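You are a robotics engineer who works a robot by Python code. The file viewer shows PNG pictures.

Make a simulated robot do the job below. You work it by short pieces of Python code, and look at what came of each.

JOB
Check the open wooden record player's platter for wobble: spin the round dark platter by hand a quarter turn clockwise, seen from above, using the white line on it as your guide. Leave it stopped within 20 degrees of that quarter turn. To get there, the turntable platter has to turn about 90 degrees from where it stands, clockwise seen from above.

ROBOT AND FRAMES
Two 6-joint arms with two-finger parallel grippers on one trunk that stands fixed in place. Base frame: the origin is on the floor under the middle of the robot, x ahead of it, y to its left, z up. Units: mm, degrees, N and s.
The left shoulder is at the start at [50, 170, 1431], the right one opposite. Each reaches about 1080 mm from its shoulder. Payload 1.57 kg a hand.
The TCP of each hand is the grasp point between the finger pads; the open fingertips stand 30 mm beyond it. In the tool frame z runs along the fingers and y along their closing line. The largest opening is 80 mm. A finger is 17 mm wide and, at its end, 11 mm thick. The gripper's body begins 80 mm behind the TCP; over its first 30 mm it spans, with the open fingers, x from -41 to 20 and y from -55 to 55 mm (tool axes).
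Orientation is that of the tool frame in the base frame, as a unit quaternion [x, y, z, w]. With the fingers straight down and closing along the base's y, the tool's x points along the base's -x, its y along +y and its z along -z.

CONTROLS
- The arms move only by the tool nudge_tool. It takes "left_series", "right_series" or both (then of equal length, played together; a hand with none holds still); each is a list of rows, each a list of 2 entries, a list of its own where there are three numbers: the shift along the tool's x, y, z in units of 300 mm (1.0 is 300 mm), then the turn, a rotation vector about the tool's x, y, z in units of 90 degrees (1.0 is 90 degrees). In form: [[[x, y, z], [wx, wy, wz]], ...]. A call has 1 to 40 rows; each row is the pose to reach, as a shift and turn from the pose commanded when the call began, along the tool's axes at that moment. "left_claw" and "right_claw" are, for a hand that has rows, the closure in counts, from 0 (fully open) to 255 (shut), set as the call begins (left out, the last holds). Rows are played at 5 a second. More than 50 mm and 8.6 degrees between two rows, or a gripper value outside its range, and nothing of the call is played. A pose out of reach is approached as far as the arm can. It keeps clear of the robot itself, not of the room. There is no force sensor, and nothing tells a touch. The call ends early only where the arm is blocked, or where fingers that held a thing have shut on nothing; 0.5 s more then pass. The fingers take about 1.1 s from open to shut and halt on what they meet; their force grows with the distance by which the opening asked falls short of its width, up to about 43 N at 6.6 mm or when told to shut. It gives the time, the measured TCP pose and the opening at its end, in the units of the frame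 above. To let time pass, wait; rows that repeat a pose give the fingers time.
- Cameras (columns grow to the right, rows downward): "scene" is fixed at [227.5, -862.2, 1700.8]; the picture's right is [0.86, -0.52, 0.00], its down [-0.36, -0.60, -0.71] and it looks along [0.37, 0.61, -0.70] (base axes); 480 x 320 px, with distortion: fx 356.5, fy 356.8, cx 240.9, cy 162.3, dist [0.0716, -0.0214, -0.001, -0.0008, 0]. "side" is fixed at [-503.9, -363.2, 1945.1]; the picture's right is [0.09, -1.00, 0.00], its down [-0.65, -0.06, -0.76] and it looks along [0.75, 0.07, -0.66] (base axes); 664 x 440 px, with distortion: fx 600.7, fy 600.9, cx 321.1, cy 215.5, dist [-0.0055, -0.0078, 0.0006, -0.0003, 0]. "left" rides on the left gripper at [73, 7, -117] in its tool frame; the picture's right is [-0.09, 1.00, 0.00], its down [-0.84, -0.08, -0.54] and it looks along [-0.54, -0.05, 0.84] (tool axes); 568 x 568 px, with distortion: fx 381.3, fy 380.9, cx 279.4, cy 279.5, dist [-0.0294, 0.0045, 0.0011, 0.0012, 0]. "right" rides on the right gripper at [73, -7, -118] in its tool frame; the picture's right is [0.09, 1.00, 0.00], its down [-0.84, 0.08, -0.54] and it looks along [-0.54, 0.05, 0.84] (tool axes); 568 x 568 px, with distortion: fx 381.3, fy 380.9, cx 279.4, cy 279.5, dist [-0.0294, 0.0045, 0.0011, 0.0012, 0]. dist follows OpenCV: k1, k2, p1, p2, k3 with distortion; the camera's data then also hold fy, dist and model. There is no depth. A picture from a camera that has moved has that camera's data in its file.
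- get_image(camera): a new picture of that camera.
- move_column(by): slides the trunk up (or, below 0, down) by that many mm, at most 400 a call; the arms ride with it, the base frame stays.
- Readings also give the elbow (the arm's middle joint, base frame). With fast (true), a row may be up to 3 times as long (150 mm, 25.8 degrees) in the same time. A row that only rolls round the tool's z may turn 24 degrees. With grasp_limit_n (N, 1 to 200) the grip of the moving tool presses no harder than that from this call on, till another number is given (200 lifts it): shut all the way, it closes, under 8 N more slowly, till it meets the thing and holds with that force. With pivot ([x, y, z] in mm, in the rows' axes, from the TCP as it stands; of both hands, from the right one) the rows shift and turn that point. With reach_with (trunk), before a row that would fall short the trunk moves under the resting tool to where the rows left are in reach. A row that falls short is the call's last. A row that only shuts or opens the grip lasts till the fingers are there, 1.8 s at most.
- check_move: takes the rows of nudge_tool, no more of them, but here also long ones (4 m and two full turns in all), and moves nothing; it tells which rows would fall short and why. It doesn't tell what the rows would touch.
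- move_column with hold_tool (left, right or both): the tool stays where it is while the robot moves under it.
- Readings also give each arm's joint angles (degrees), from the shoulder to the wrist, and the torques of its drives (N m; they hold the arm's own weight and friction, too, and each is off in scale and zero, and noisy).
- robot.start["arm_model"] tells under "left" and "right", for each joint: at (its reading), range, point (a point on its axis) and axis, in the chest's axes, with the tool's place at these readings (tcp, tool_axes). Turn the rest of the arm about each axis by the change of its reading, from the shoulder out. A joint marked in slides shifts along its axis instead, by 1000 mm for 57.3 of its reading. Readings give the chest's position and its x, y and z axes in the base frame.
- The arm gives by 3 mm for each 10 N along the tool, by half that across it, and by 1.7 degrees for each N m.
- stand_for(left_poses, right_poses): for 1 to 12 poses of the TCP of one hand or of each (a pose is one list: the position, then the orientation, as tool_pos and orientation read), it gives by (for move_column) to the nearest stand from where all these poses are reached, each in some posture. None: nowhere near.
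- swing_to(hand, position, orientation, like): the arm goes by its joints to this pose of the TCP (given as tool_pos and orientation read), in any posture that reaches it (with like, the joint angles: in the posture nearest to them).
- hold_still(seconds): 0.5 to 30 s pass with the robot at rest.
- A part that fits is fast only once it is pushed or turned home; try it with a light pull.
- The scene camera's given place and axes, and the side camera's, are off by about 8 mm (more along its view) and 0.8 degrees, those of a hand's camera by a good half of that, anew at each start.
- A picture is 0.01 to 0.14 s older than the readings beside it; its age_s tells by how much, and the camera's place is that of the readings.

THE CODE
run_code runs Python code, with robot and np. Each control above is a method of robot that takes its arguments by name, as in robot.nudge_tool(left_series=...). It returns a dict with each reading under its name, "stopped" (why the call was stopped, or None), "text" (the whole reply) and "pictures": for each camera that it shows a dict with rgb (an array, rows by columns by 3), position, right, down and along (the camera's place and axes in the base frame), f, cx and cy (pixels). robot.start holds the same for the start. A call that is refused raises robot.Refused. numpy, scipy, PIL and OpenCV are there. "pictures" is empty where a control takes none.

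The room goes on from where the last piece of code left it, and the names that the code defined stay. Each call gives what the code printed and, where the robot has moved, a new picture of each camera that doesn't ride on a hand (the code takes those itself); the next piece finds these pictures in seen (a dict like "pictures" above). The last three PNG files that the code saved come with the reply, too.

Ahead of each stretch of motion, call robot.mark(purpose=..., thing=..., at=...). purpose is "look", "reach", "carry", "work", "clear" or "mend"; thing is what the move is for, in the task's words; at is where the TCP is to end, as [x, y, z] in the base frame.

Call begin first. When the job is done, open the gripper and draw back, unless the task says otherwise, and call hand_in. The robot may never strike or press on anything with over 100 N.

Request:
begin()

```text
The code runs in /workdir/runs/start0.
clock: 0.0
left_tool_pos: [508.0, 170.0, 1210.9]
left_orientation: [0.0, 1.0, 0.0, 0.0]
left_opening: 80.0
left_joint angles: [0.0, 0.0, 1.7, 1.7, 0.0, -90.0, 0.0]
left_joint torques: [-0.04, -0.06, 0.32, -0.22, 0.03, -0.01, -0.01]
left_elbow: [408.7, 169.7, 1429.6]
right_tool_pos: [204.6, -636.7, 1209.9]
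right_orientation: [0.001, 1.0, 0.0, 0.0]
right_opening: 79.9
right_joint angles: [71.6, 0.0, 3.0, 2.3, 0.0, -90.0, -71.6]
right_joint torques: [-0.01, -0.05, -0.18, 0.05, 0.01, 0.01, -0.01]
right_elbow: [175.2, -544.0, 1431.5]
trunk travel left (down, up): [-936.0, 34.0]
chest position: [-0.4, -1.6, 1431.4]
chest axes: [[1.0, 0.0, 0.0002], [0.0, 1.0, 0.0006], [-0.0002, -0.0006, 1.0]]
at 0 s; pictures: scene, side
```

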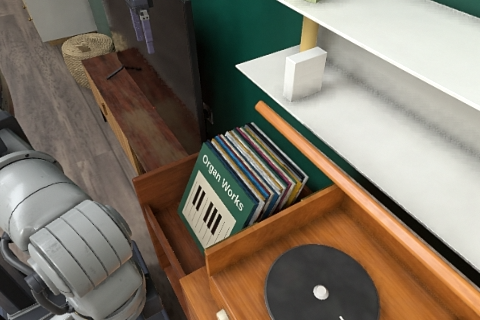

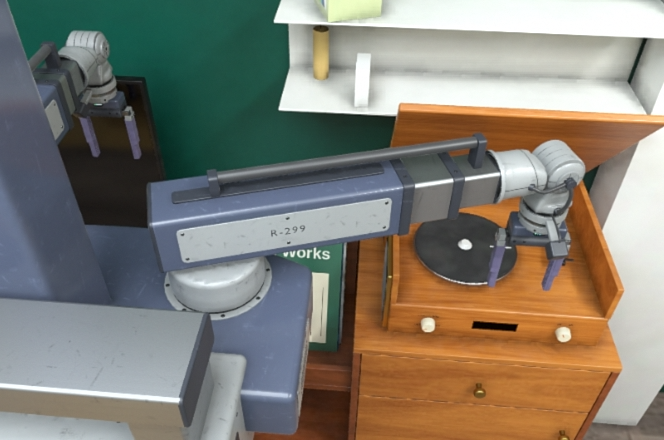

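```python
from PIL import Image
import cv2, json
print(robot.start.keys())
print(robot.start['arm_model'])
P={}
for c in ['scene','side','right']:
    r=robot.get_image(camera=c)
    P[c]=r['pictures'][c]
    print(c,{k:v for k,v in P[c].items() if k!='rgb'})
Image.fromarray(P['scene']['rgb']).resize((1440,960),Image.BICUBIC).save('a.png')
Image.fromarray(P['side']['rgb'][90:380,350:664]).resize((314*4,290*4),Image.BICUBIC).save('b.png')
Image.fromarray(P['right']['rgb']).resize((1136,1136),Image.BICUBIC).save('c.png')
```

```text
dict_keys(['stopped', 'text', 'clock', 'left_tool_pos', 'left_orientation', 'left_opening', 'left_joint angles', 'left_joint torques', 'left_elbow', 'right_tool_pos', 'right_orientation', 'right_opening', 'right_joint angles', 'right_joint torques', 'right_elbow', 'trunk travel left (down, up)', 'chest position', 'chest axes', 'pictures', 'arm_model'])
{'left': {'at': [0.0, 0.0, 1.68, 1.68, 0.0, -90.0, 0.0], 'range': [[-107.0, 107.0], [0.0, 0.0], [0.0, 14.0], [0.0, 14.0], [-164.0, 164.0], [-115.0, 115.0], [-172.0, 172.0]], 'point': [[50.2, 170.8, -109.4], [50.3, 170.9, 0.6], [359.6, 170.9, 0.5], [408.9, 170.9, 0.5], [408.9, 170.9, 0.5], [508.9, 170.9, 0.5], [508.9, 170.9, -64.5]], 'axis': [[0.0002, 0.0006, 1.0], [0.0, 0.0, 0.0], [1.0, 0.0, -0.0002], [1.0, 0.0, -0.0002], [-1.0, 0.0, 0.0002], [0.0, -1.0, 0.0006], [0.0003, 0.0006, 1.0]], 'slides': [False, False, True, True, False, False, False], 'tcp': [508.9, 170.8, -219.5], 'tool_axes': [[-1.0, 0.0, 0.0003], [0.0, 1.0, -0.0006], [-0.0003, -0.0006, -1.0]]}, 'right': {'at': [71.62, 0.0, 2.99, 2.25, 0.0, -90.0, -71.62], 'range': [[-107.0, 107.0], [0.0, 0.0], [0.0, 14.0], [0.0, 14.0], [-164.0, 164.0], [-115.0, 115.0], [-172.0, 172.0]], 'point': [[50.2, -169.2, -109.2], [50.3, -169.1, 0.8], [155.0,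 -484.3, 1.0], [173.7, -540.5, 1.0], [173.7, -540.5, 1.0], [205.2, -635.4, 1.1], [205.2, -635.4, -63.9]], 'axis': [[-0.0002, -0.0006, -1.0], [0.0, 0.0, 0.0], [0.3154, -0.949, 0.0006], [0.3154, -0.949, 0.0006], [0.3154, -0.949, 0.0006], [-0.949, -0.3154, 0.0004], [-0.0002, -0.0006, -1.0]], 'slides': [False, False, True, True, False, False, False], 'tcp': [205.2, -635.5, -219.0], 'tool_axes': [[-1.0, 0.0, 0.0002], [0.0, 1.0, -0.0006], [-0.0002, -0.0006, -1.0]]}}
scene {'position': array([ 227.5, -862.2, 1700.8]), 'right': array([ 0.8562, -0.5167,  0.    ]), 'down': array([-0.3636, -0.6026, -0.7104]), 'along': array([ 0.3671,  0.6082, -0.7038]), 'f': 356.5, 'cx': 240.9, 'cy': 162.3, 'fy': 356.8, 'dist': array([ 0.0716, -0.0214, -0.001 , -0.0008,  0.    ]), 'model': 'radial', 'age_s': 0.089}
side {'position': array([-503.9, -363.2, 1945.1]), 'right': array([ 0.0937, -0.9956,  0.    ]), 'down': array([-0.6524, -0.0614, -0.7554]), 'along': array([ 0.752 ,  0.0707, -0.6553]), 'f': 600.7, 'cx': 321.1, 'cy': 215.5, 'fy': 600.9, 'dist': array([-0.0055, -0.0078,  0.0006, -0.0003,  0.    ]), 'model': 'radial', 'age_s': 0.075}
right {'position': array([ 130.9, -644. , 1327.8]), 'right': array([-0.0915,  0.9959,  0.0013]), 'down': array([0.8367, 0.0762, 0.5423]), 'along': array([ 0.5399,  0.0507, -0.8402]), 'f': 381.3, 'cx': 279.4, 'cy': 279.5, 'fy': 380.9, 'dist': array([-0.0294,  0.0045,  0.0011,  0.0012,  0.    ]), 'model': 'radial', 'age_s': 0.083}
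at 0 s; pictures: a.png, b.png, c.png
```

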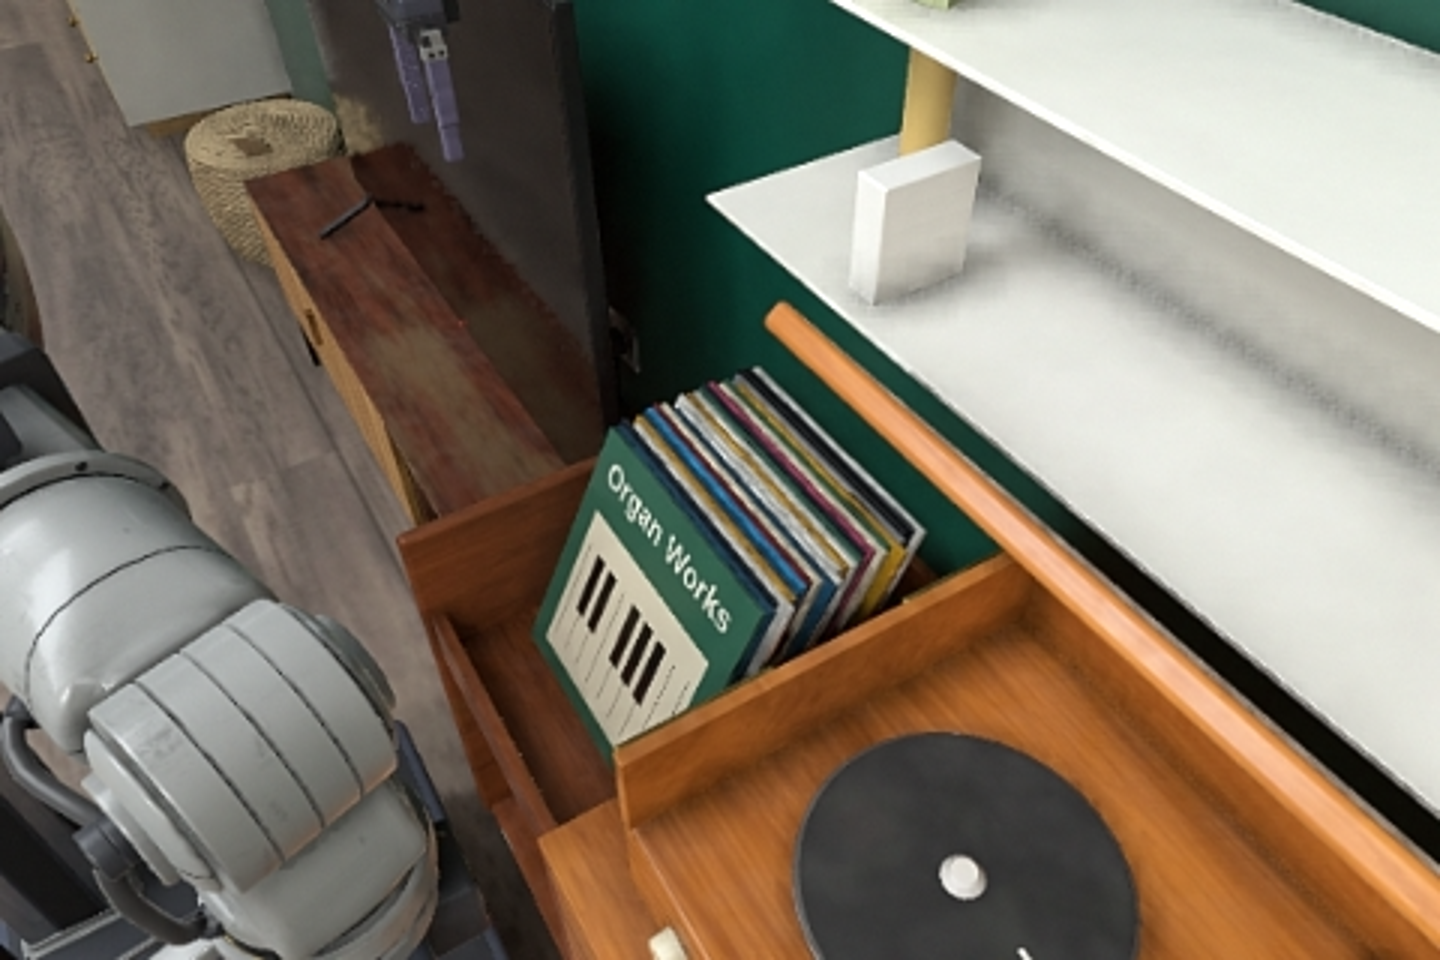

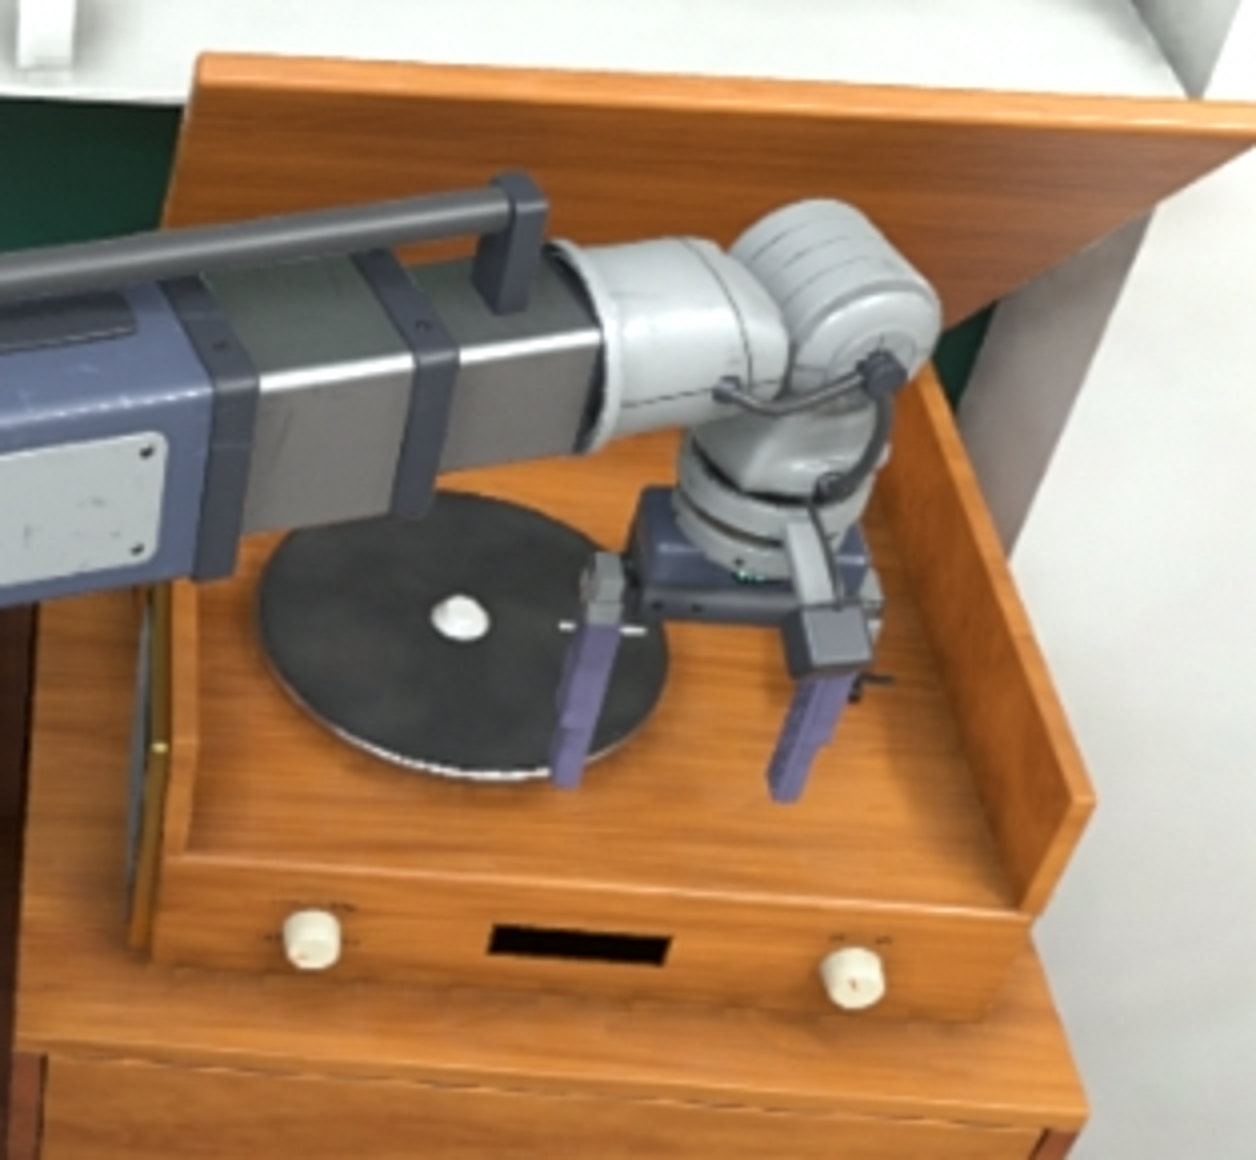

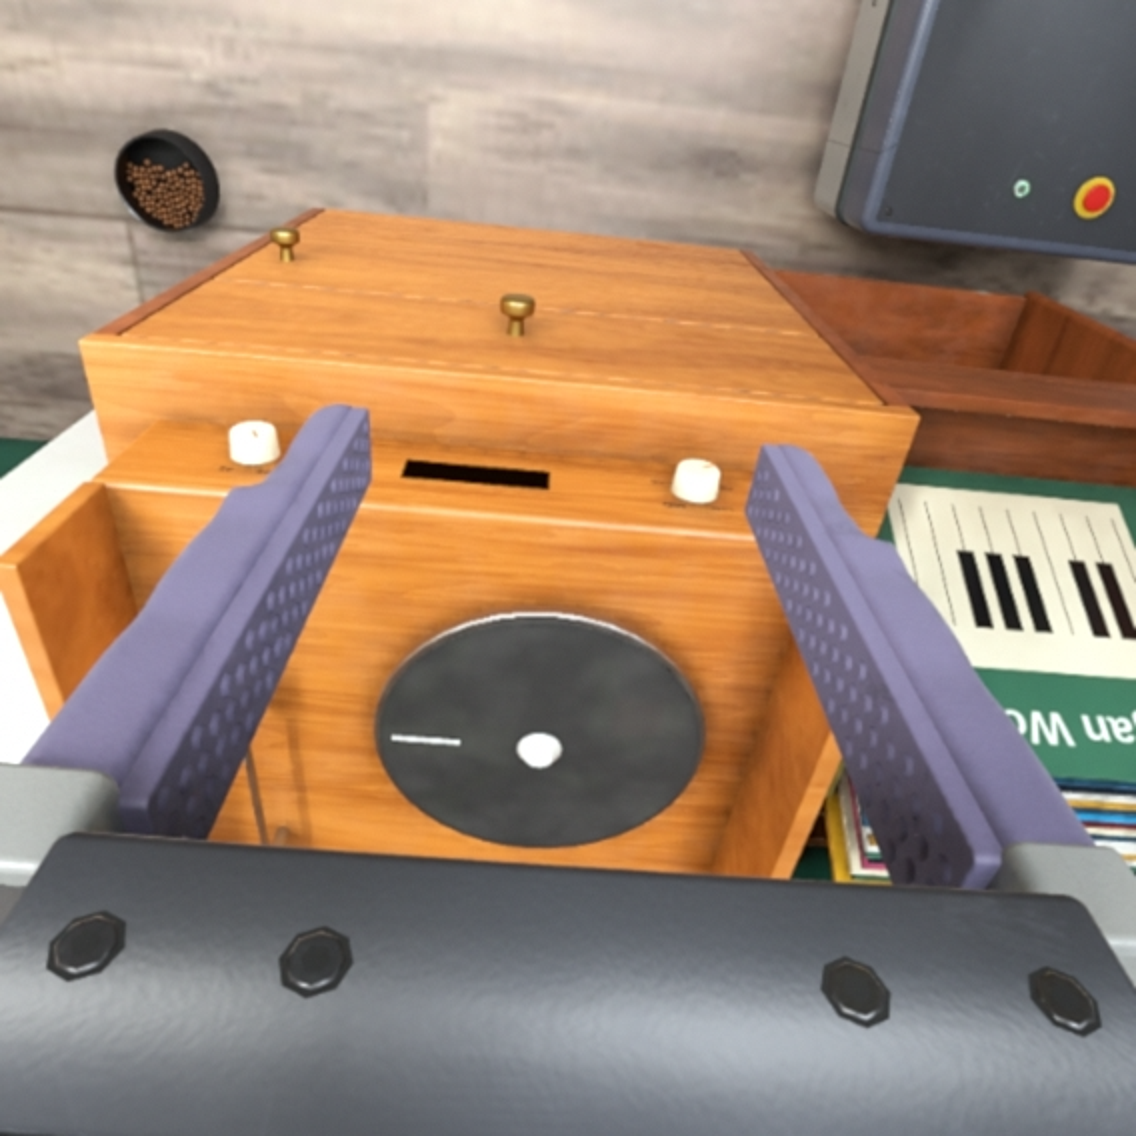

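```python
from scipy.spatial.transform import Rotation as Rot
from scipy.optimize import least_squares
def K(c): return np.array([[c['f'],0,c['cx']],[0,c.get('fy',c['f']),c['cy']],[0,0,1.]])
def Rm(c):
    M=np.array([c['right'],c['down'],c['along']],float)
    u,s,vt=np.linalg.svd(M); return u@vt
def ray(c,uv):
    p=cv2.undistortPoints(np.array([[uv]],float),K(c),np.array(c['dist'],float))[0,0]
    d=Rm(c).T@np.array([p[0],p[1],1]); return np.array(c['position'],float),d/np.linalg.norm(d)
def proj(c,X):
    X=np.atleast_2d(np.array(X,float)); Y=(X-c['position'])@Rm(c).T
    return cv2.projectPoints(Y,np.zeros(3),np.zeros(3),K(c),np.array(c['dist'],float))[0][:,0]
def tri(obs):
    A=np.zeros((3,3));b=np.zeros(3);rs=[]
    for c,uv in obs:
        o,d=ray(c,uv);M=np.eye(3)-np.outer(d,d);A+=M;b+=M@o;rs.append((o,M))
    X=np.linalg.solve(A,b)
    return X.round(1),[round(float(np.linalg.norm(M@(X-o))),1) for o,M in rs]
def onz(c,uv,z):
    o,d=ray(c,uv); return o+d*(z-o[2])/d[2]
sc=lambda x,y:(P['scene'],((x+.5)/3-.5,(y+.5)/3-.5))
sd=lambda x,y:(P['side'],(350+(x+.5)/4-.5,90+(y+.5)/4-.5))
rt=lambda x,y:(P['right'],((x+.5)/2-.5,(y+.5)/2-.5))
print('hub',tri([sc(963,877),sd(460,618),rt(539,749)]))
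print('line inner',tri([sc(1021,949),sd(560,626),rt(460,742)]))
print('line outer',tri([sd(646,631),rt(391,738)]))
print('left knob',tri([sc(665,945),sd(312,938),rt(696,481)]))
print('right knob',tri([sd(853,977),rt(254,443)]))
print('right wall front top',tri([sd(1085,797),rt(8,562)]))
print('right wall front bottom',tri([sd(1025,915),rt(97,484)]))
print('left wall front top',tri([sc(620,750),sd(185,738)]))
print('left wall front bottom',tri([sc(632,828),sd(184,855)]))
print('lid top left',tri([sc(778,312),sd(202,62)]))
print('left wall back top',tri([sc(1003,555),sc(1003,555),sd(170,260)]))
print('cab front left',tri([sc(540,840),sd(15,1040),rt(918,412)]))
print('cab front right',tri([sd(1088,1112),rt(82,340)]))
Image.fromarray(P['right']['rgb'][280:440,90:370]).resize((280*5,160*5),Image.BICUBIC).save('a.png')
Image.fromarray(P['scene']['rgb'][225:320,250:400]).resize((150*8,95*8),Image.BICUBIC).save('b.png')
Image.fromarray(P['side']['rgb'][200:300,400:600]).resize((200*7,100*7),Image.BICUBIC).save('c.png')
```

```text
hub (array([ 588.3, -621.9,  908. ]), [13.0, 16.8, 8.1])
line inner (array([ 590.9, -684.2,  904.2]), [12.8, 17.1, 8.3])
line outer (array([ 623.8, -740.6,  879.5]), [11.8, 11.8])
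left knob (array([ 370.5, -530.1,  859.3]), [11.6, 15.8, 10.3])
right knob (array([ 312.6, -788.8,  952.4]), [2.3, 2.3])
right wall front top (array([ 328.5, -864.6, 1068.4]), [9.3, 9.3])
right wall front bottom (array([ 324.6, -860.7,  992.5]), [3.4, 3.4])
left wall front top (array([ 390.4, -445.8, 1002.7]), [10.1, 10.1])
left wall front bottom (array([ 389.6, -455.3,  906.8]), [12.9, 12.9])
lid top left (array([ 532.2, -423.7, 1331.3]), [8.0, 8.0])
left wall back top (array([ 763.8, -447. , 1019.6]), [19.6, 19.6, 39.2])
cab front left (array([ 327.1, -366.4,  802.8]), [14.4, 15.7, 11.7])
cab front right (array([ 289. , -917. ,  882.8]), [3.2, 3.2])
at 0 s; pictures: a.png, b.png, c.png
```

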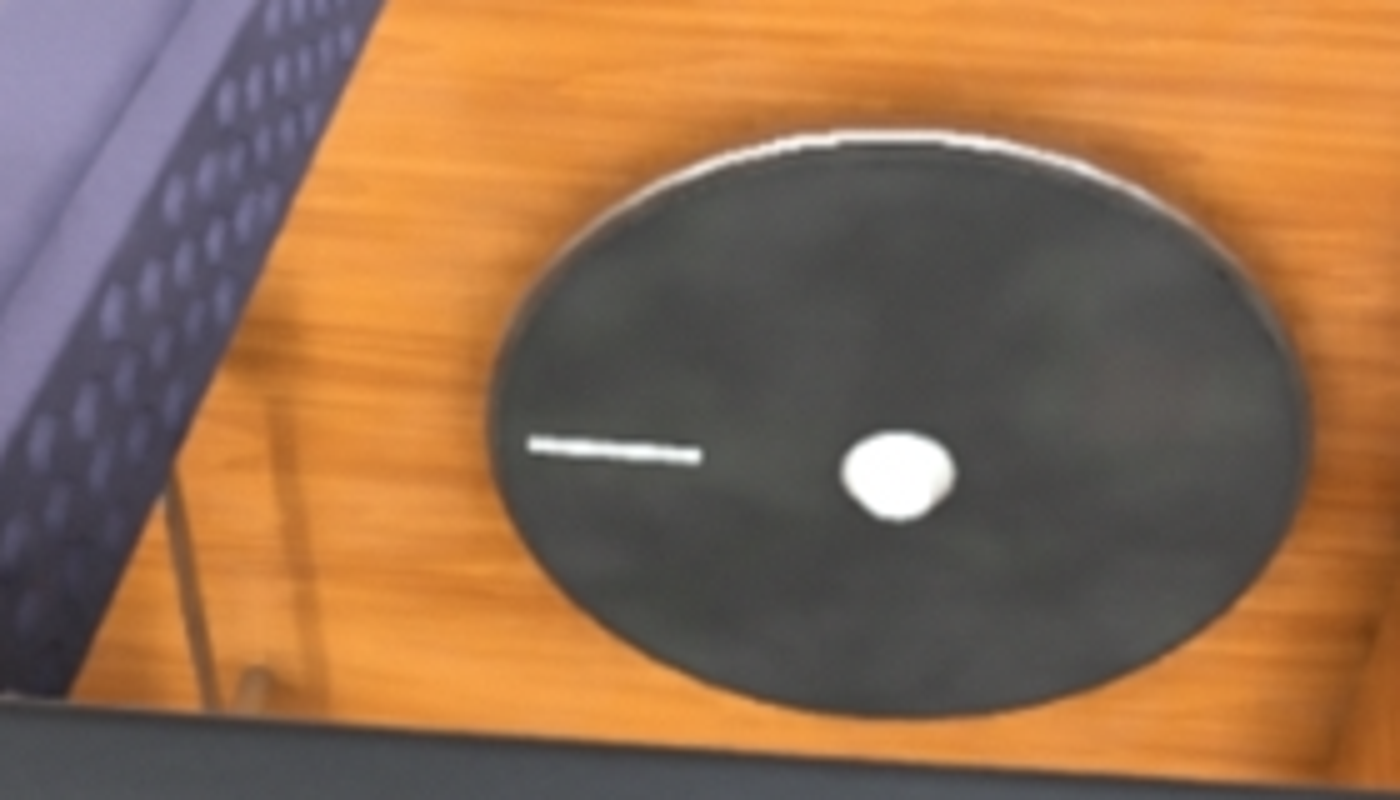

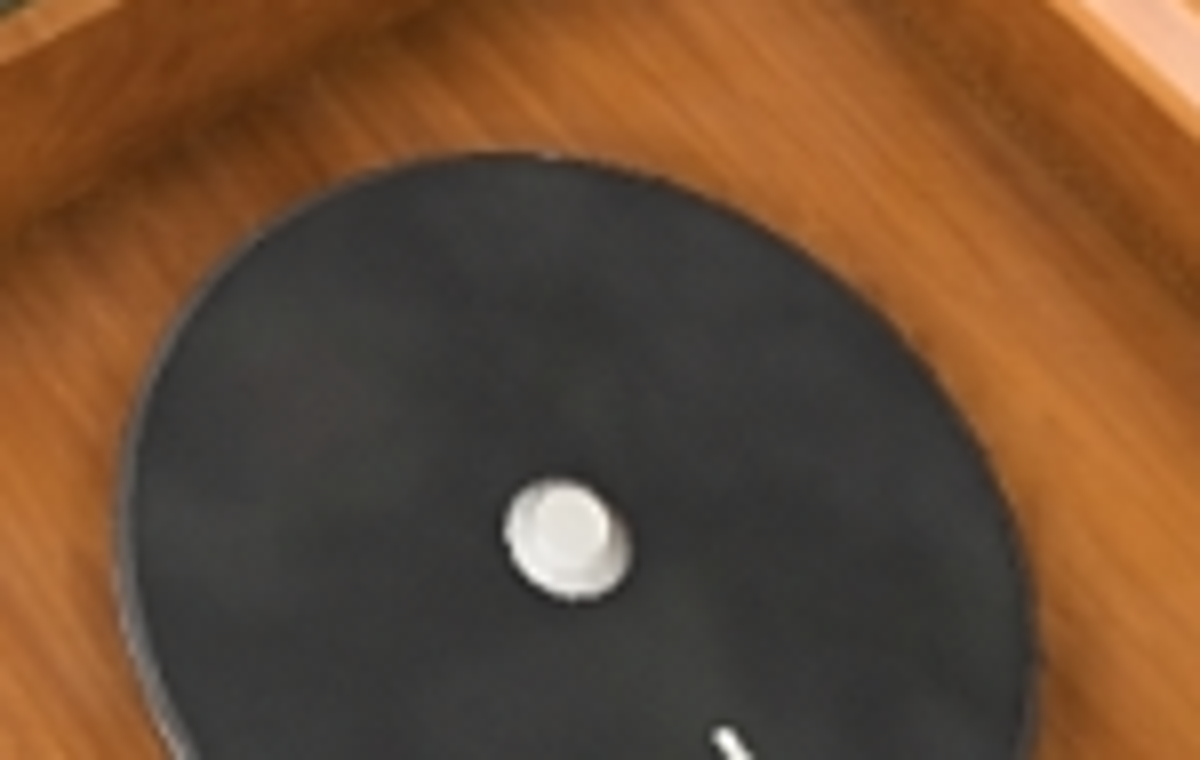

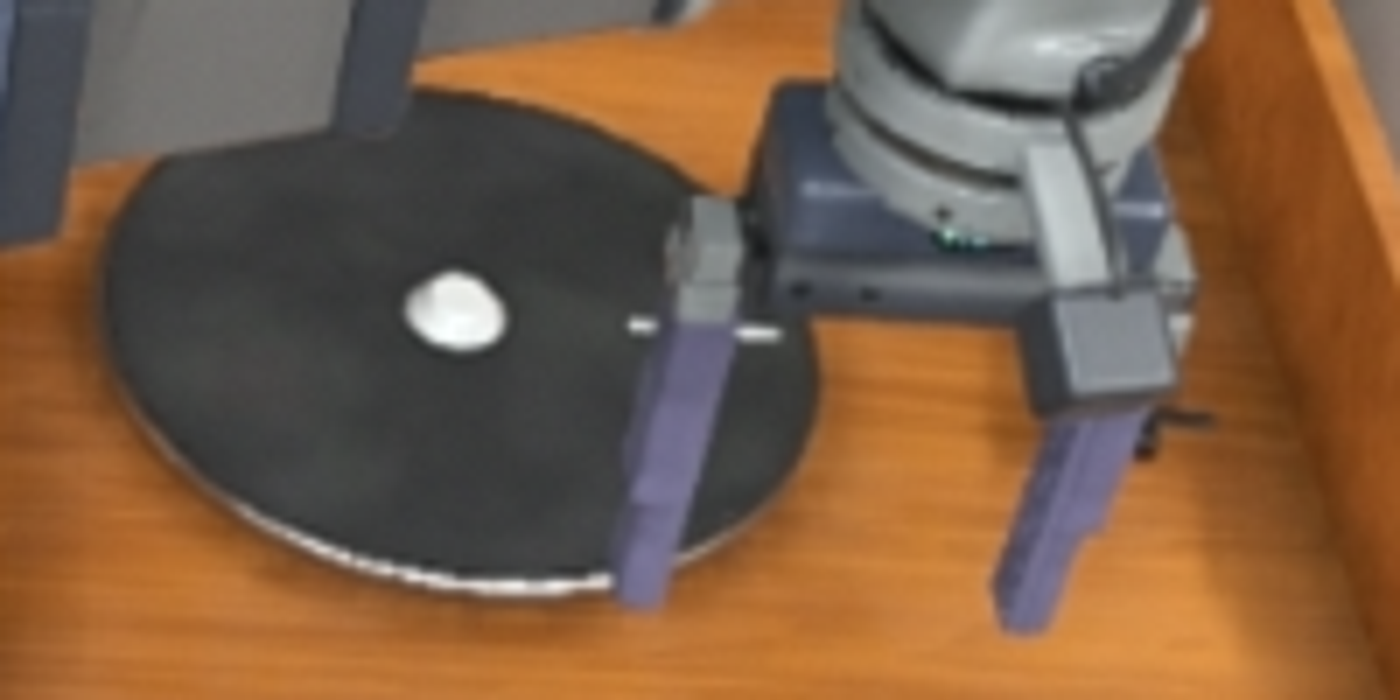

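```python
def avg(c,n=6):
    rs=[robot.get_image(camera=c) for _ in range(n)]
    p=dict(rs[-1]['pictures'][c]); p['rgb']=np.mean([r['pictures'][c]['rgb'].astype(float) for r in rs],0).round().astype(np.uint8); return p
for c in ['scene','side','right','left']: P[c]=avg(c,3)
def crop(p,x0,y0,x1,y1,s,pts=None,grid=True):
    im=cv2.resize(p['rgb'][y0:y1,x0:x1],None,fx=s,fy=s,interpolation=cv2.INTER_CUBIC).copy()
    if pts is not None:
        for u,v in pts:
            cv2.circle(im,(int(round((u-x0+.5)*s-.5)),int(round((v-y0+.5)*s-.5))),2,(255,0,0),-1)
    return im
S=robot.start
def tipcorners(pos,q,op):
    R=Rot.from_quat(q).as_matrix()
    return np.array([np.array(pos)+R@np.array([sx*8.5,sy*(op/2+t),30]) for sy in(-1,1) for sx in(-1,1) for t in(0,11)])
TL=tipcorners(S['left_tool_pos'],S['left_orientation'],80);TR=tipcorners(S['right_tool_pos'],S['right_orientation'],80)
a=crop(P['side'],75,120,155,170,9,proj(P['side'],TL)); b=crop(P['side'],480,250,560,300,9,proj(P['side'],TR))
c=crop(P['scene'],110,15,190,65,9,proj(P['scene'],TL)); d=crop(P['right'],150,170,430,345,3,proj(P['right'],TR))
Image.fromarray(np.vstack([np.hstack([a,b]),np.hstack([c,np.zeros_like(c)])])).save('a.png')
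Image.fromarray(crop(P['right'],130,180,430,300,5,proj(P['right'],TR))).save('b.png')
Image.fromarray(P['left']['rgb']).resize((1136,1136),Image.BICUBIC).save('c.png')
```

```text
at 0 s; pictures: a.png, b.png, c.png
```

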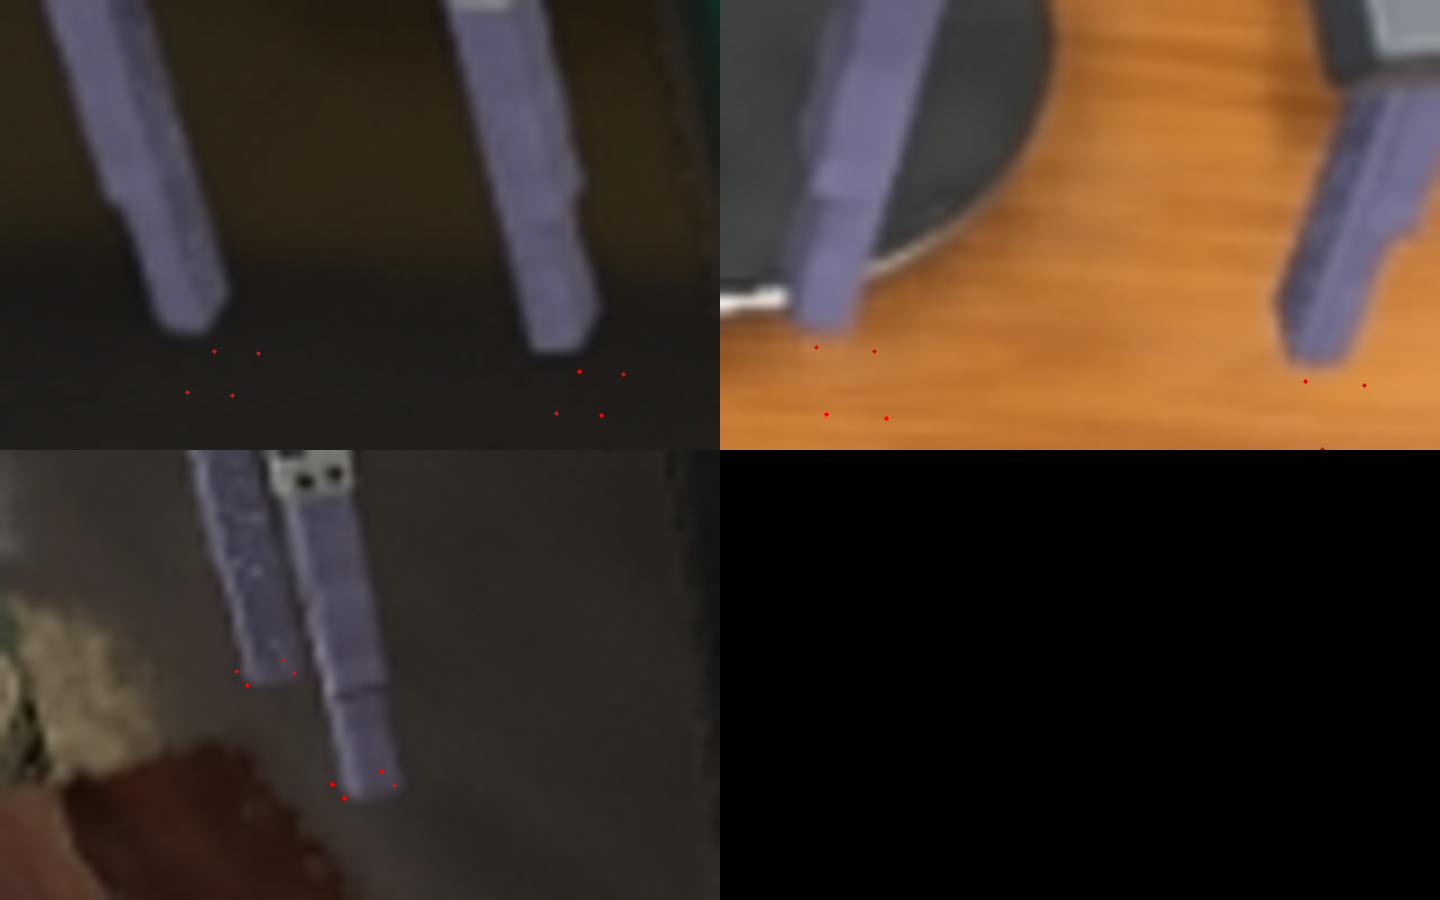

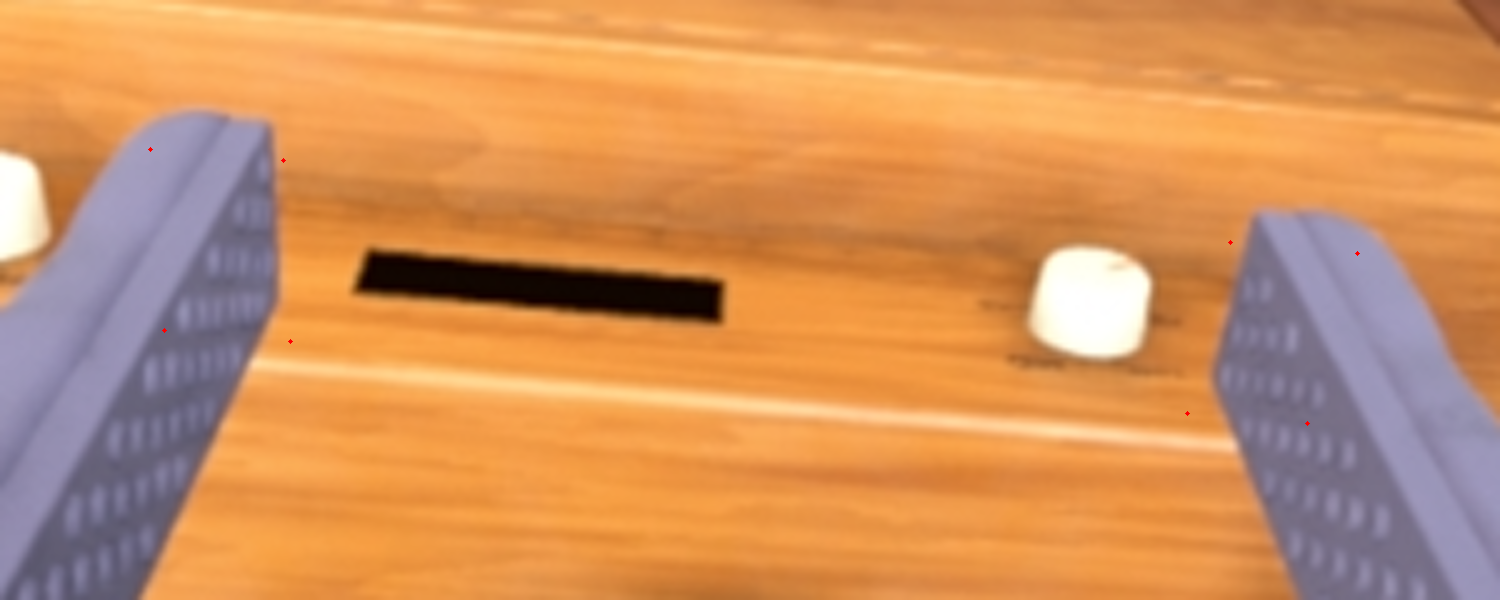

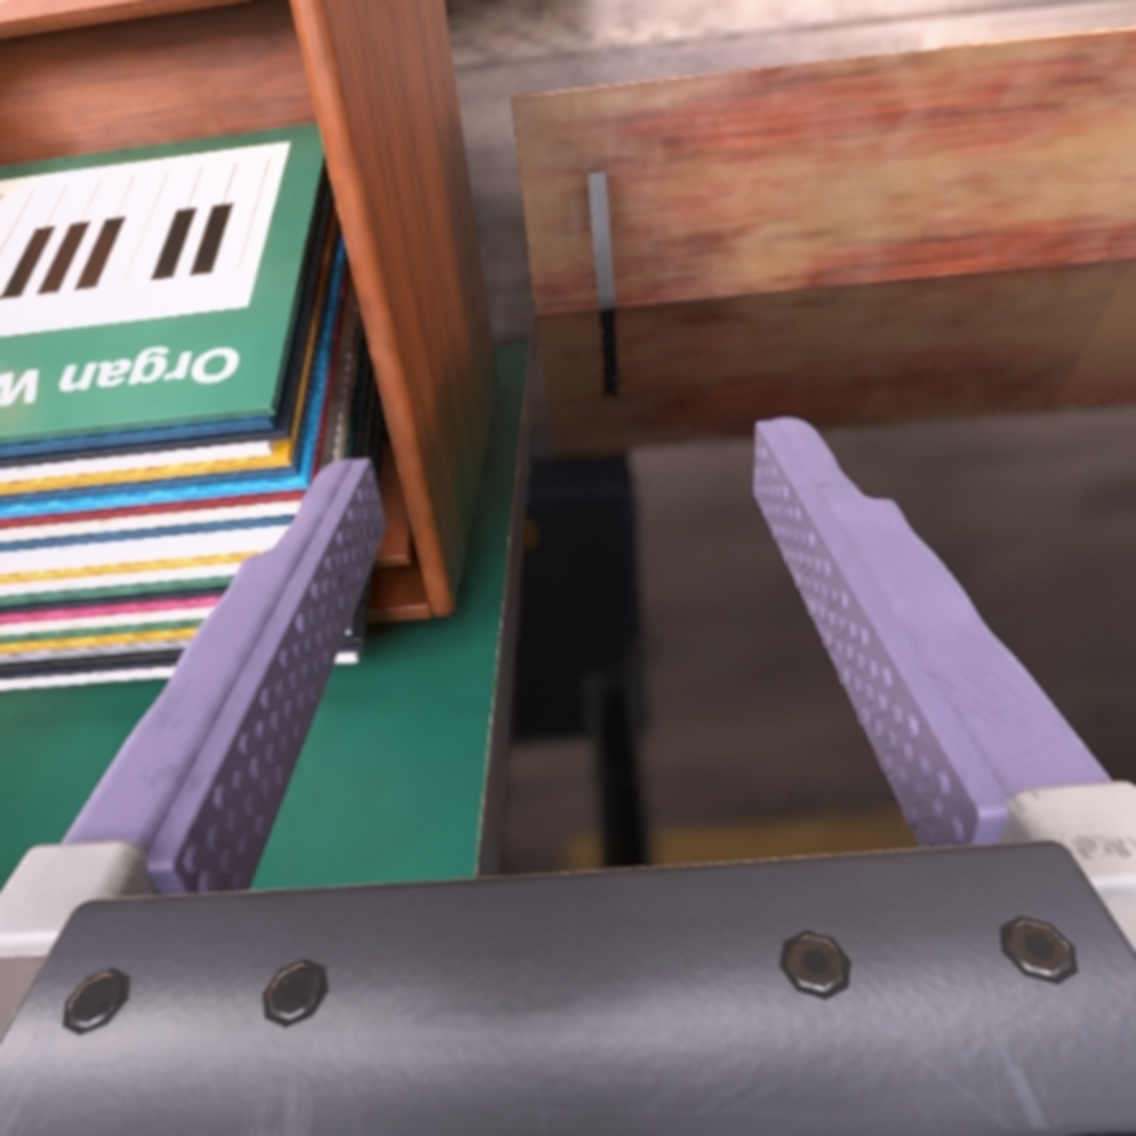

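```python
def cp(x,y,x0,y0,s): return (x0+(x+.5)/s-.5,y0+(y+.5)/s-.5)
def tp(side,v,S=S): return np.array(S[side+'_tool_pos'])+Rot.from_quat(S[side+'_orientation']).apply(v)
known=[('side',cp(186,333,75,120,9),tp('left',[8.5,45,30])),('side',cp(229,293,75,120,9),tp('left',[-8.5,40,30])),
('side',cp(556,353,75,120,9),tp('left',[8.5,-45,30])),
('side',cp(103,334,480,250,9),tp('right',[8.5,45,30])),('side',cp(597,366,480,250,9),tp('right',[8.5,-45,30])),('side',cp(555,303,480,250,9),tp('right',[-8.5,-40,30])),
('scene',cp(376,348,110,15,9),tp('left',[0,-50,30])),('scene',cp(273,233,110,15,9),tp('left',[0,40,30])),
('right',cp(272,124,130,180,5),tp('right',[8.5,-40,30])),('right',cp(279,303,130,180,5),tp('right',[-8.5,-40,30])),
('right',cp(1256,212,130,180,5),tp('right',[8.5,40,30])),('right',cp(1214,378,130,180,5),tp('right',[-8.5,40,30])),
('left',cp(370,458,0,0,2),tp('left',[8.5,-40,30])),('left',cp(387,524,0,0,2),tp('left',[-8.5,-40,30])),
('left',cp(756,423,0,0,2),tp('left',[8.5,40,30])),('left',cp(753,493,0,0,2),tp('left',[-8.5,40,30]))]
SC=lambda x,y:('scene',cp(x,y,0,0,3)); SD=lambda x,y:('side',cp(x,y,350,90,4)); RT=lambda x,y:('right',cp(x,y,0,0,2)); LT=lambda x,y:('left',cp(x,y,0,0,2))
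pts={'li':[('scene',cp(719,731,250,225,8)),('side',cp(628,324,400,200,7)),('right',cp(701,457,90,280,5))],
'lo':[('side',cp(781,333,400,200,7)),('right',cp(528,443,90,280,5))],
'lk':[SC(665,945),SD(312,938),RT(696,481)],'rk':[SD(853,977),RT(254,443)],
'rwt':[SD(1085,797),RT(8,562)],'rwb':[SD(1025,915),RT(97,484)],
'lwt':[SC(620,750),SD(185,738)],'lwb':[SC(632,828),SD(177,855)],
'lid':[SC(775,312),SD(202,62)],
'cl':[SC(540,840),SD(15,1040),RT(918,412)],'cr':[SD(1088,1112),RT(82,340)],
'd1':[SD(494,925),('right',cp(722,323,130,180,5))],'d2':[SD(672,937),('right',cp(354,292,130,180,5))],
'd3':[SD(487,953),('right',cp(724,283,130,180,5))],'d4':[SD(664,966),('right',cp(370,249,130,180,5))],
'rec':[SC(612,428),LT(272,413)],'key':[SC(597,511),LT(249,304)]}
rim={'scene':[cp(x,y,250,225,8) for x,y in[(500,153),(700,197),(850,298),(975,460),(1036,650),(350,186),(220,287),(150,420),(136,560),(180,730)]],
'side':[cp(x,y,400,200,7) for x,y in[(450,90),(600,132),(820,395),(760,505),(520,578),(330,542),(190,458),(107,300),(140,187)]],
'right':[cp(x,y,90,280,5) for x,y in[(900,143),(700,182),(560,280),(497,430),(560,590),(720,688),(900,718),(1100,682),(1250,576),(1305,430),(1240,280),(1090,184)]]}
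def corr(c,v):
    d=dict(c); M=Rot.from_rotvec(np.radians(v[3:6])).as_matrix()@Rm(c)
    d['position']=np.array(c['position'])+Rm(c).T@v[:3]; d['right'],d['down'],d['along']=M; return d
cams=['scene','side','right','left']; names=list(pts)
x0=np.concatenate([np.zeros(24),[588,-622,905,125],np.concatenate([tri([(P[c],uv) for c,uv in pts[n]])[0] for n in names])])
def unpack(x):
    C={c:corr(P[c],x[6*i:6*i+6]) for i,c in enumerate(cams)}
    return C,x[24:28],dict(zip(names,x[28:].reshape(-1,3)))
def res(x):
    C,pl,X=unpack(x); r=[]
    for i,c in enumerate(cams):
        k=1 if i<2 else .6
        r+=list(x[6*i:6*i+6]/(k*np.array([6,6,10,.6,.6,.6])))
    for c,uv,Y in known: r+=list((proj(C[c],Y)[0]-uv)/.7)
    for n in names:
        for c,uv in pts[n]: r+=list((proj(C[c],X[n])[0]-uv)/(.35 if n in('li','lo','d1','d2','d3','d4') else 1))
    for c in rim:
        for uv in rim[c]: r.append((np.linalg.norm(onz(C[c],uv,pl[2])[:2]-pl[:2])-pl[3])/1.5)
    r+=[(X['li'][2]-pl[2])/.5,(X['lo'][2]-pl[2])/.5]
    for a,b in[('lk','rk'),('rwt','lwt'),('rwb','lwb'),('cl','cr'),('d1','d2'),('d3','d4')]: r.append((X[a][2]-X[b][2])/1)
    return np.array(r)
sol=least_squares(res,x0,loss='soft_l1'); C,pl,X=unpack(sol.x)
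np.set_printoptions(suppress=True,precision=2,linewidth=150)
print(sol.cost,sol.x[:24].reshape(4,6)); print('platter',pl,np.sqrt(np.diag(np.linalg.inv(sol.jac.T@sol.jac)))[24:28])
for n in names: print(n,X[n])
print('line angle',[np.degrees(np.arctan2(*(X[n][:2]-pl[:2])[::-1])) for n in('li','lo')])
# other geometry
def ony(c,uv,y):
    o,d=ray(c,uv); return o+d*(y-o[1])/d[1]
print('left wall back top (seen)',onz(C['scene'],cp(1003,555,0,0,3),X['lwt'][2]))
print('deck back left',onz(C['scene'],cp(1020,620,0,0,3),X['lwb'][2]))
print('right wall back top',onz(C['side'],cp(925,365,350,90,4),X['lwt'][2]))
for uv in[(950,330),(1100,240),(1250,145)]: print('lid right edge',ony(C['side'],cp(*uv,350,90,4),X['rwt'][1]-6))
print('tv bottom right',tri([(C['left'],cp(535,316,0,0,2)),(C['scene'],cp(590,480,0,0,3))]))
print('crate left wall front top',tri([(C['scene'],cp(400,540,0,0,3)),(C['left'],cp(290,-40,0,0,2))]))
print('tv top right',[ (z,onz(C['side'],(144,78),z)) for z in (1100,1150,1200,1250)])
print('tv edge',[ray(C['left'],cp(*uv,0,0,2)) for uv in[(530,316),(478,870)]])
```

```text
27.35710439228689 [[-2.79 -3.44 17.19 -0.08  0.29 -0.36]
 [-0.07  2.29 -3.24  0.62 -0.25 -0.27]
 [ 0.24  1.34  6.05  0.32  0.29  0.07]
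 [ 0.19 -1.62  2.76 -0.12  0.02 -0.19]]
platter [ 571.2  -621.43  916.05  122.51] [2.83 1.62 3.04 0.75]
li [ 572.3  -681.01  916.17]
lo [ 572.23 -733.4   916.04]
lk [ 366.42 -529.2   856.94]
rk [ 364.81 -829.57  856.94]
rwt [ 373.86 -910.27 1000.21]
rwb [ 379.5  -914.39  902.27]
lwt [ 381.7  -444.11 1000.25]
lwb [ 381.4  -449.7   902.23]
lid [ 518.03 -427.5  1331.02]
cl [ 324.23 -364.66  798.79]
cr [ 324.42 -965.21  798.88]
d1 [ 376.86 -630.54  866.16]
d2 [ 376.51 -729.64  866.21]
d3 [ 377.15 -630.45  841.21]
d4 [ 375.68 -729.79  841.3 ]
rec [589.03 -10.7  898.6 ]
key [543.4  -40.72 813.73]
line angle [np.float64(-88.93990328644877), np.float64(-89.46923913936388)]
left wall back top (seen) [ 751.59 -442.68 1000.25]
deck back left [ 784.12 -454.24  902.23]
right wall back top [ 743.51 -915.65 1000.25]
lid right edge [ 728.3  -916.27 1039.82]
lid right edge [ 594.19 -916.27 1202.44]
lid right edge [ 494.47 -916.27 1327.07]
tv bottom right (array([606.9, 139.4, 680.3]), [1.8, 1.8])
crate left wall front top (array([352.2,  36.9, 806.3]), [13.8, 13.8])
tv top right [(1100, array([ 989.44,  277.62, 1100.  ])), (1150, array([ 900.9,  239.7, 1150. ])), (1200, array([ 812.35,  201.79, 1200.  ])), (1250, array([ 723.81,  163.88, 1250.  ]))]
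tv edge [(array([ 435.95,  175.67, 1326.51]), array([ 0.25, -0.06, -0.97])), (array([ 435.95,  175.67, 1326.51]), array([ 0.8 , -0.17, -0.57]))]
at 0 s; pictures: none, as the robot has not moved
```

```python
for dz in (20,40,60,100,260):
    r=robot.check_move(right_series=[[[0,0,dz/300],[0,0,0]]]); print(dz,r['text'])
R0=Rot.from_quat([0,1,0,0])
def pose_at(a,z,rad=92,c=None):
    c=pl[:2] if c is None else c
    p=np.array([c[0]+rad*np.cos(np.radians(a)),c[1]+rad*np.sin(np.radians(a)),z])
    return p,Rot.from_euler('z',a-180,degrees=True)*R0
ps=[list(p)+list(R.as_quat()) for p,R in [pose_at(a,z) for a,z in[(225,975),(225,943),(180,943),(135,943),(135,975)]]]
print(np.array(ps)); print(robot.stand_for(right_poses=ps)['text'])
```

```text
20 right hand would fall short: row 1 (row 1: the arm can't take that pose from this posture; short by 20.0 mm and 0.0 degrees; no clear posture reaches the last pose from here; with reach_with the robot looks for a place from which the rows are in reach)
40 right hand would fall short: row 1 (row 1: the arm can't take that pose from this posture; short by 39.0 mm and 0.0 degrees; no clear posture reaches the last pose from here; with reach_with the robot looks for a place from which the rows are in reach)
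60 right hand would fall short: row 1 (row 1: the arm can't take that pose from this posture; short by 60.0 mm and 0.0 degrees; no clear posture reaches the last pose from here; with reach_with the robot looks for a place from which the rows are in reach)
100 right hand would fall short: row 1 (row 1: the arm can't take that pose from this posture; short by 99.0 mm and 0.0 degrees; the last pose is in reach with the trunk moved by -100.0 mm; with reach_with the robot looks for a place from which the rows are in reach)
260 right hand would fall short: row 1 (row 1: the arm can't take that pose from this posture; short by 259.0 mm and 0.0 degrees; no clear posture reaches the last pose from here; with reach_with the robot looks for a place from which the rows are in reach)
[[ 506.14 -686.49  975.     -0.38    0.92    0.      0.  ]
 [ 506.14 -686.49  943.     -0.38    0.92    0.      0.  ]
 [ 479.2  -621.43  943.      0.      1.      0.      0.  ]
 [ 506.14 -556.38  943.      0.38    0.92    0.      0.  ]
 [ 506.14 -556.38  975.      0.38    0.92    0.      0.  ]]
by: None
at 0 s; pictures: scene, side
```

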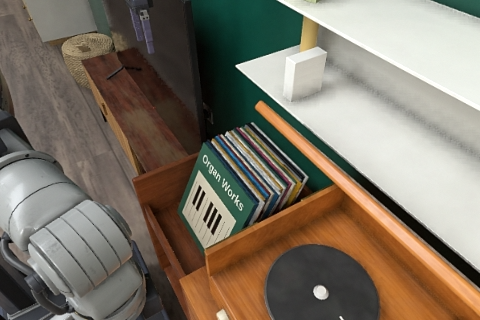

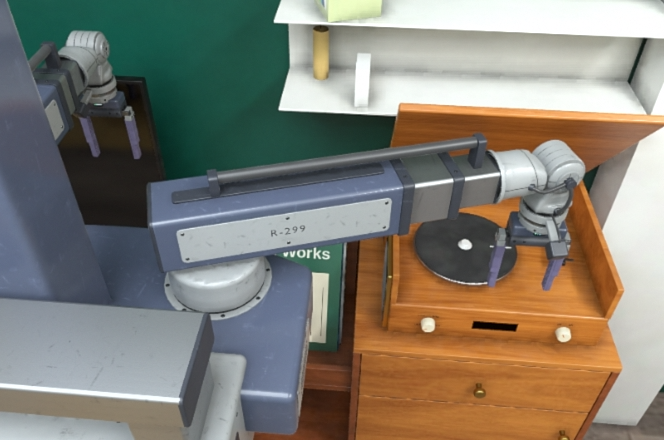

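```python
robot.mark(purpose="reach",thing="turntable platter",at=[506,-686,944])
r1=robot.move_column(by=-235); print(r1['text'])
P['right2']=avg('right',3); P['side2']=avg('side',3); P['scene2']=avg('scene',3)
Image.fromarray(P['right2']['rgb']).resize((1136,1136),Image.BICUBIC).save('a.png')
```

```text
clock: 3.1
left_tool_pos: [509.0, 169.0, 975.9]
left_orientation: [0.0, 1.0, 0.001, 0.0]
left_opening: 80.0
left_joint angles: [0.0, 0.0, 1.7, 1.7, 0.0, -90.0, 0.0]
left_joint torques: [-0.31, -0.05, -0.19, 0.13, 0.01, -0.02, -0.01]
left_elbow: [409.4, 172.2, 1199.5]
right_tool_pos: [205.2, -637.0, 974.3]
right_orientation: [0.001, 1.0, 0.0, 0.0]
right_opening: 79.9
right_joint angles: [71.6, 0.0, 3.0, 2.3, 0.0, -90.0, -71.6]
right_joint torques: [-0.29, -0.07, -0.24, -0.22, 0.01, 0.02, 0.01]
right_elbow: [177.5, -540.0, 1197.5]
trunk travel left (down, up): [-701.0, 269.0]
chest position: [0.6, -0.5, 1195.4]
chest axes: [[1.0, 0.0, 0.0002], [0.0, 1.0, 0.0006], [-0.0002, -0.0006, 1.0]]
at 3 s; pictures: scene, side, a.png
```

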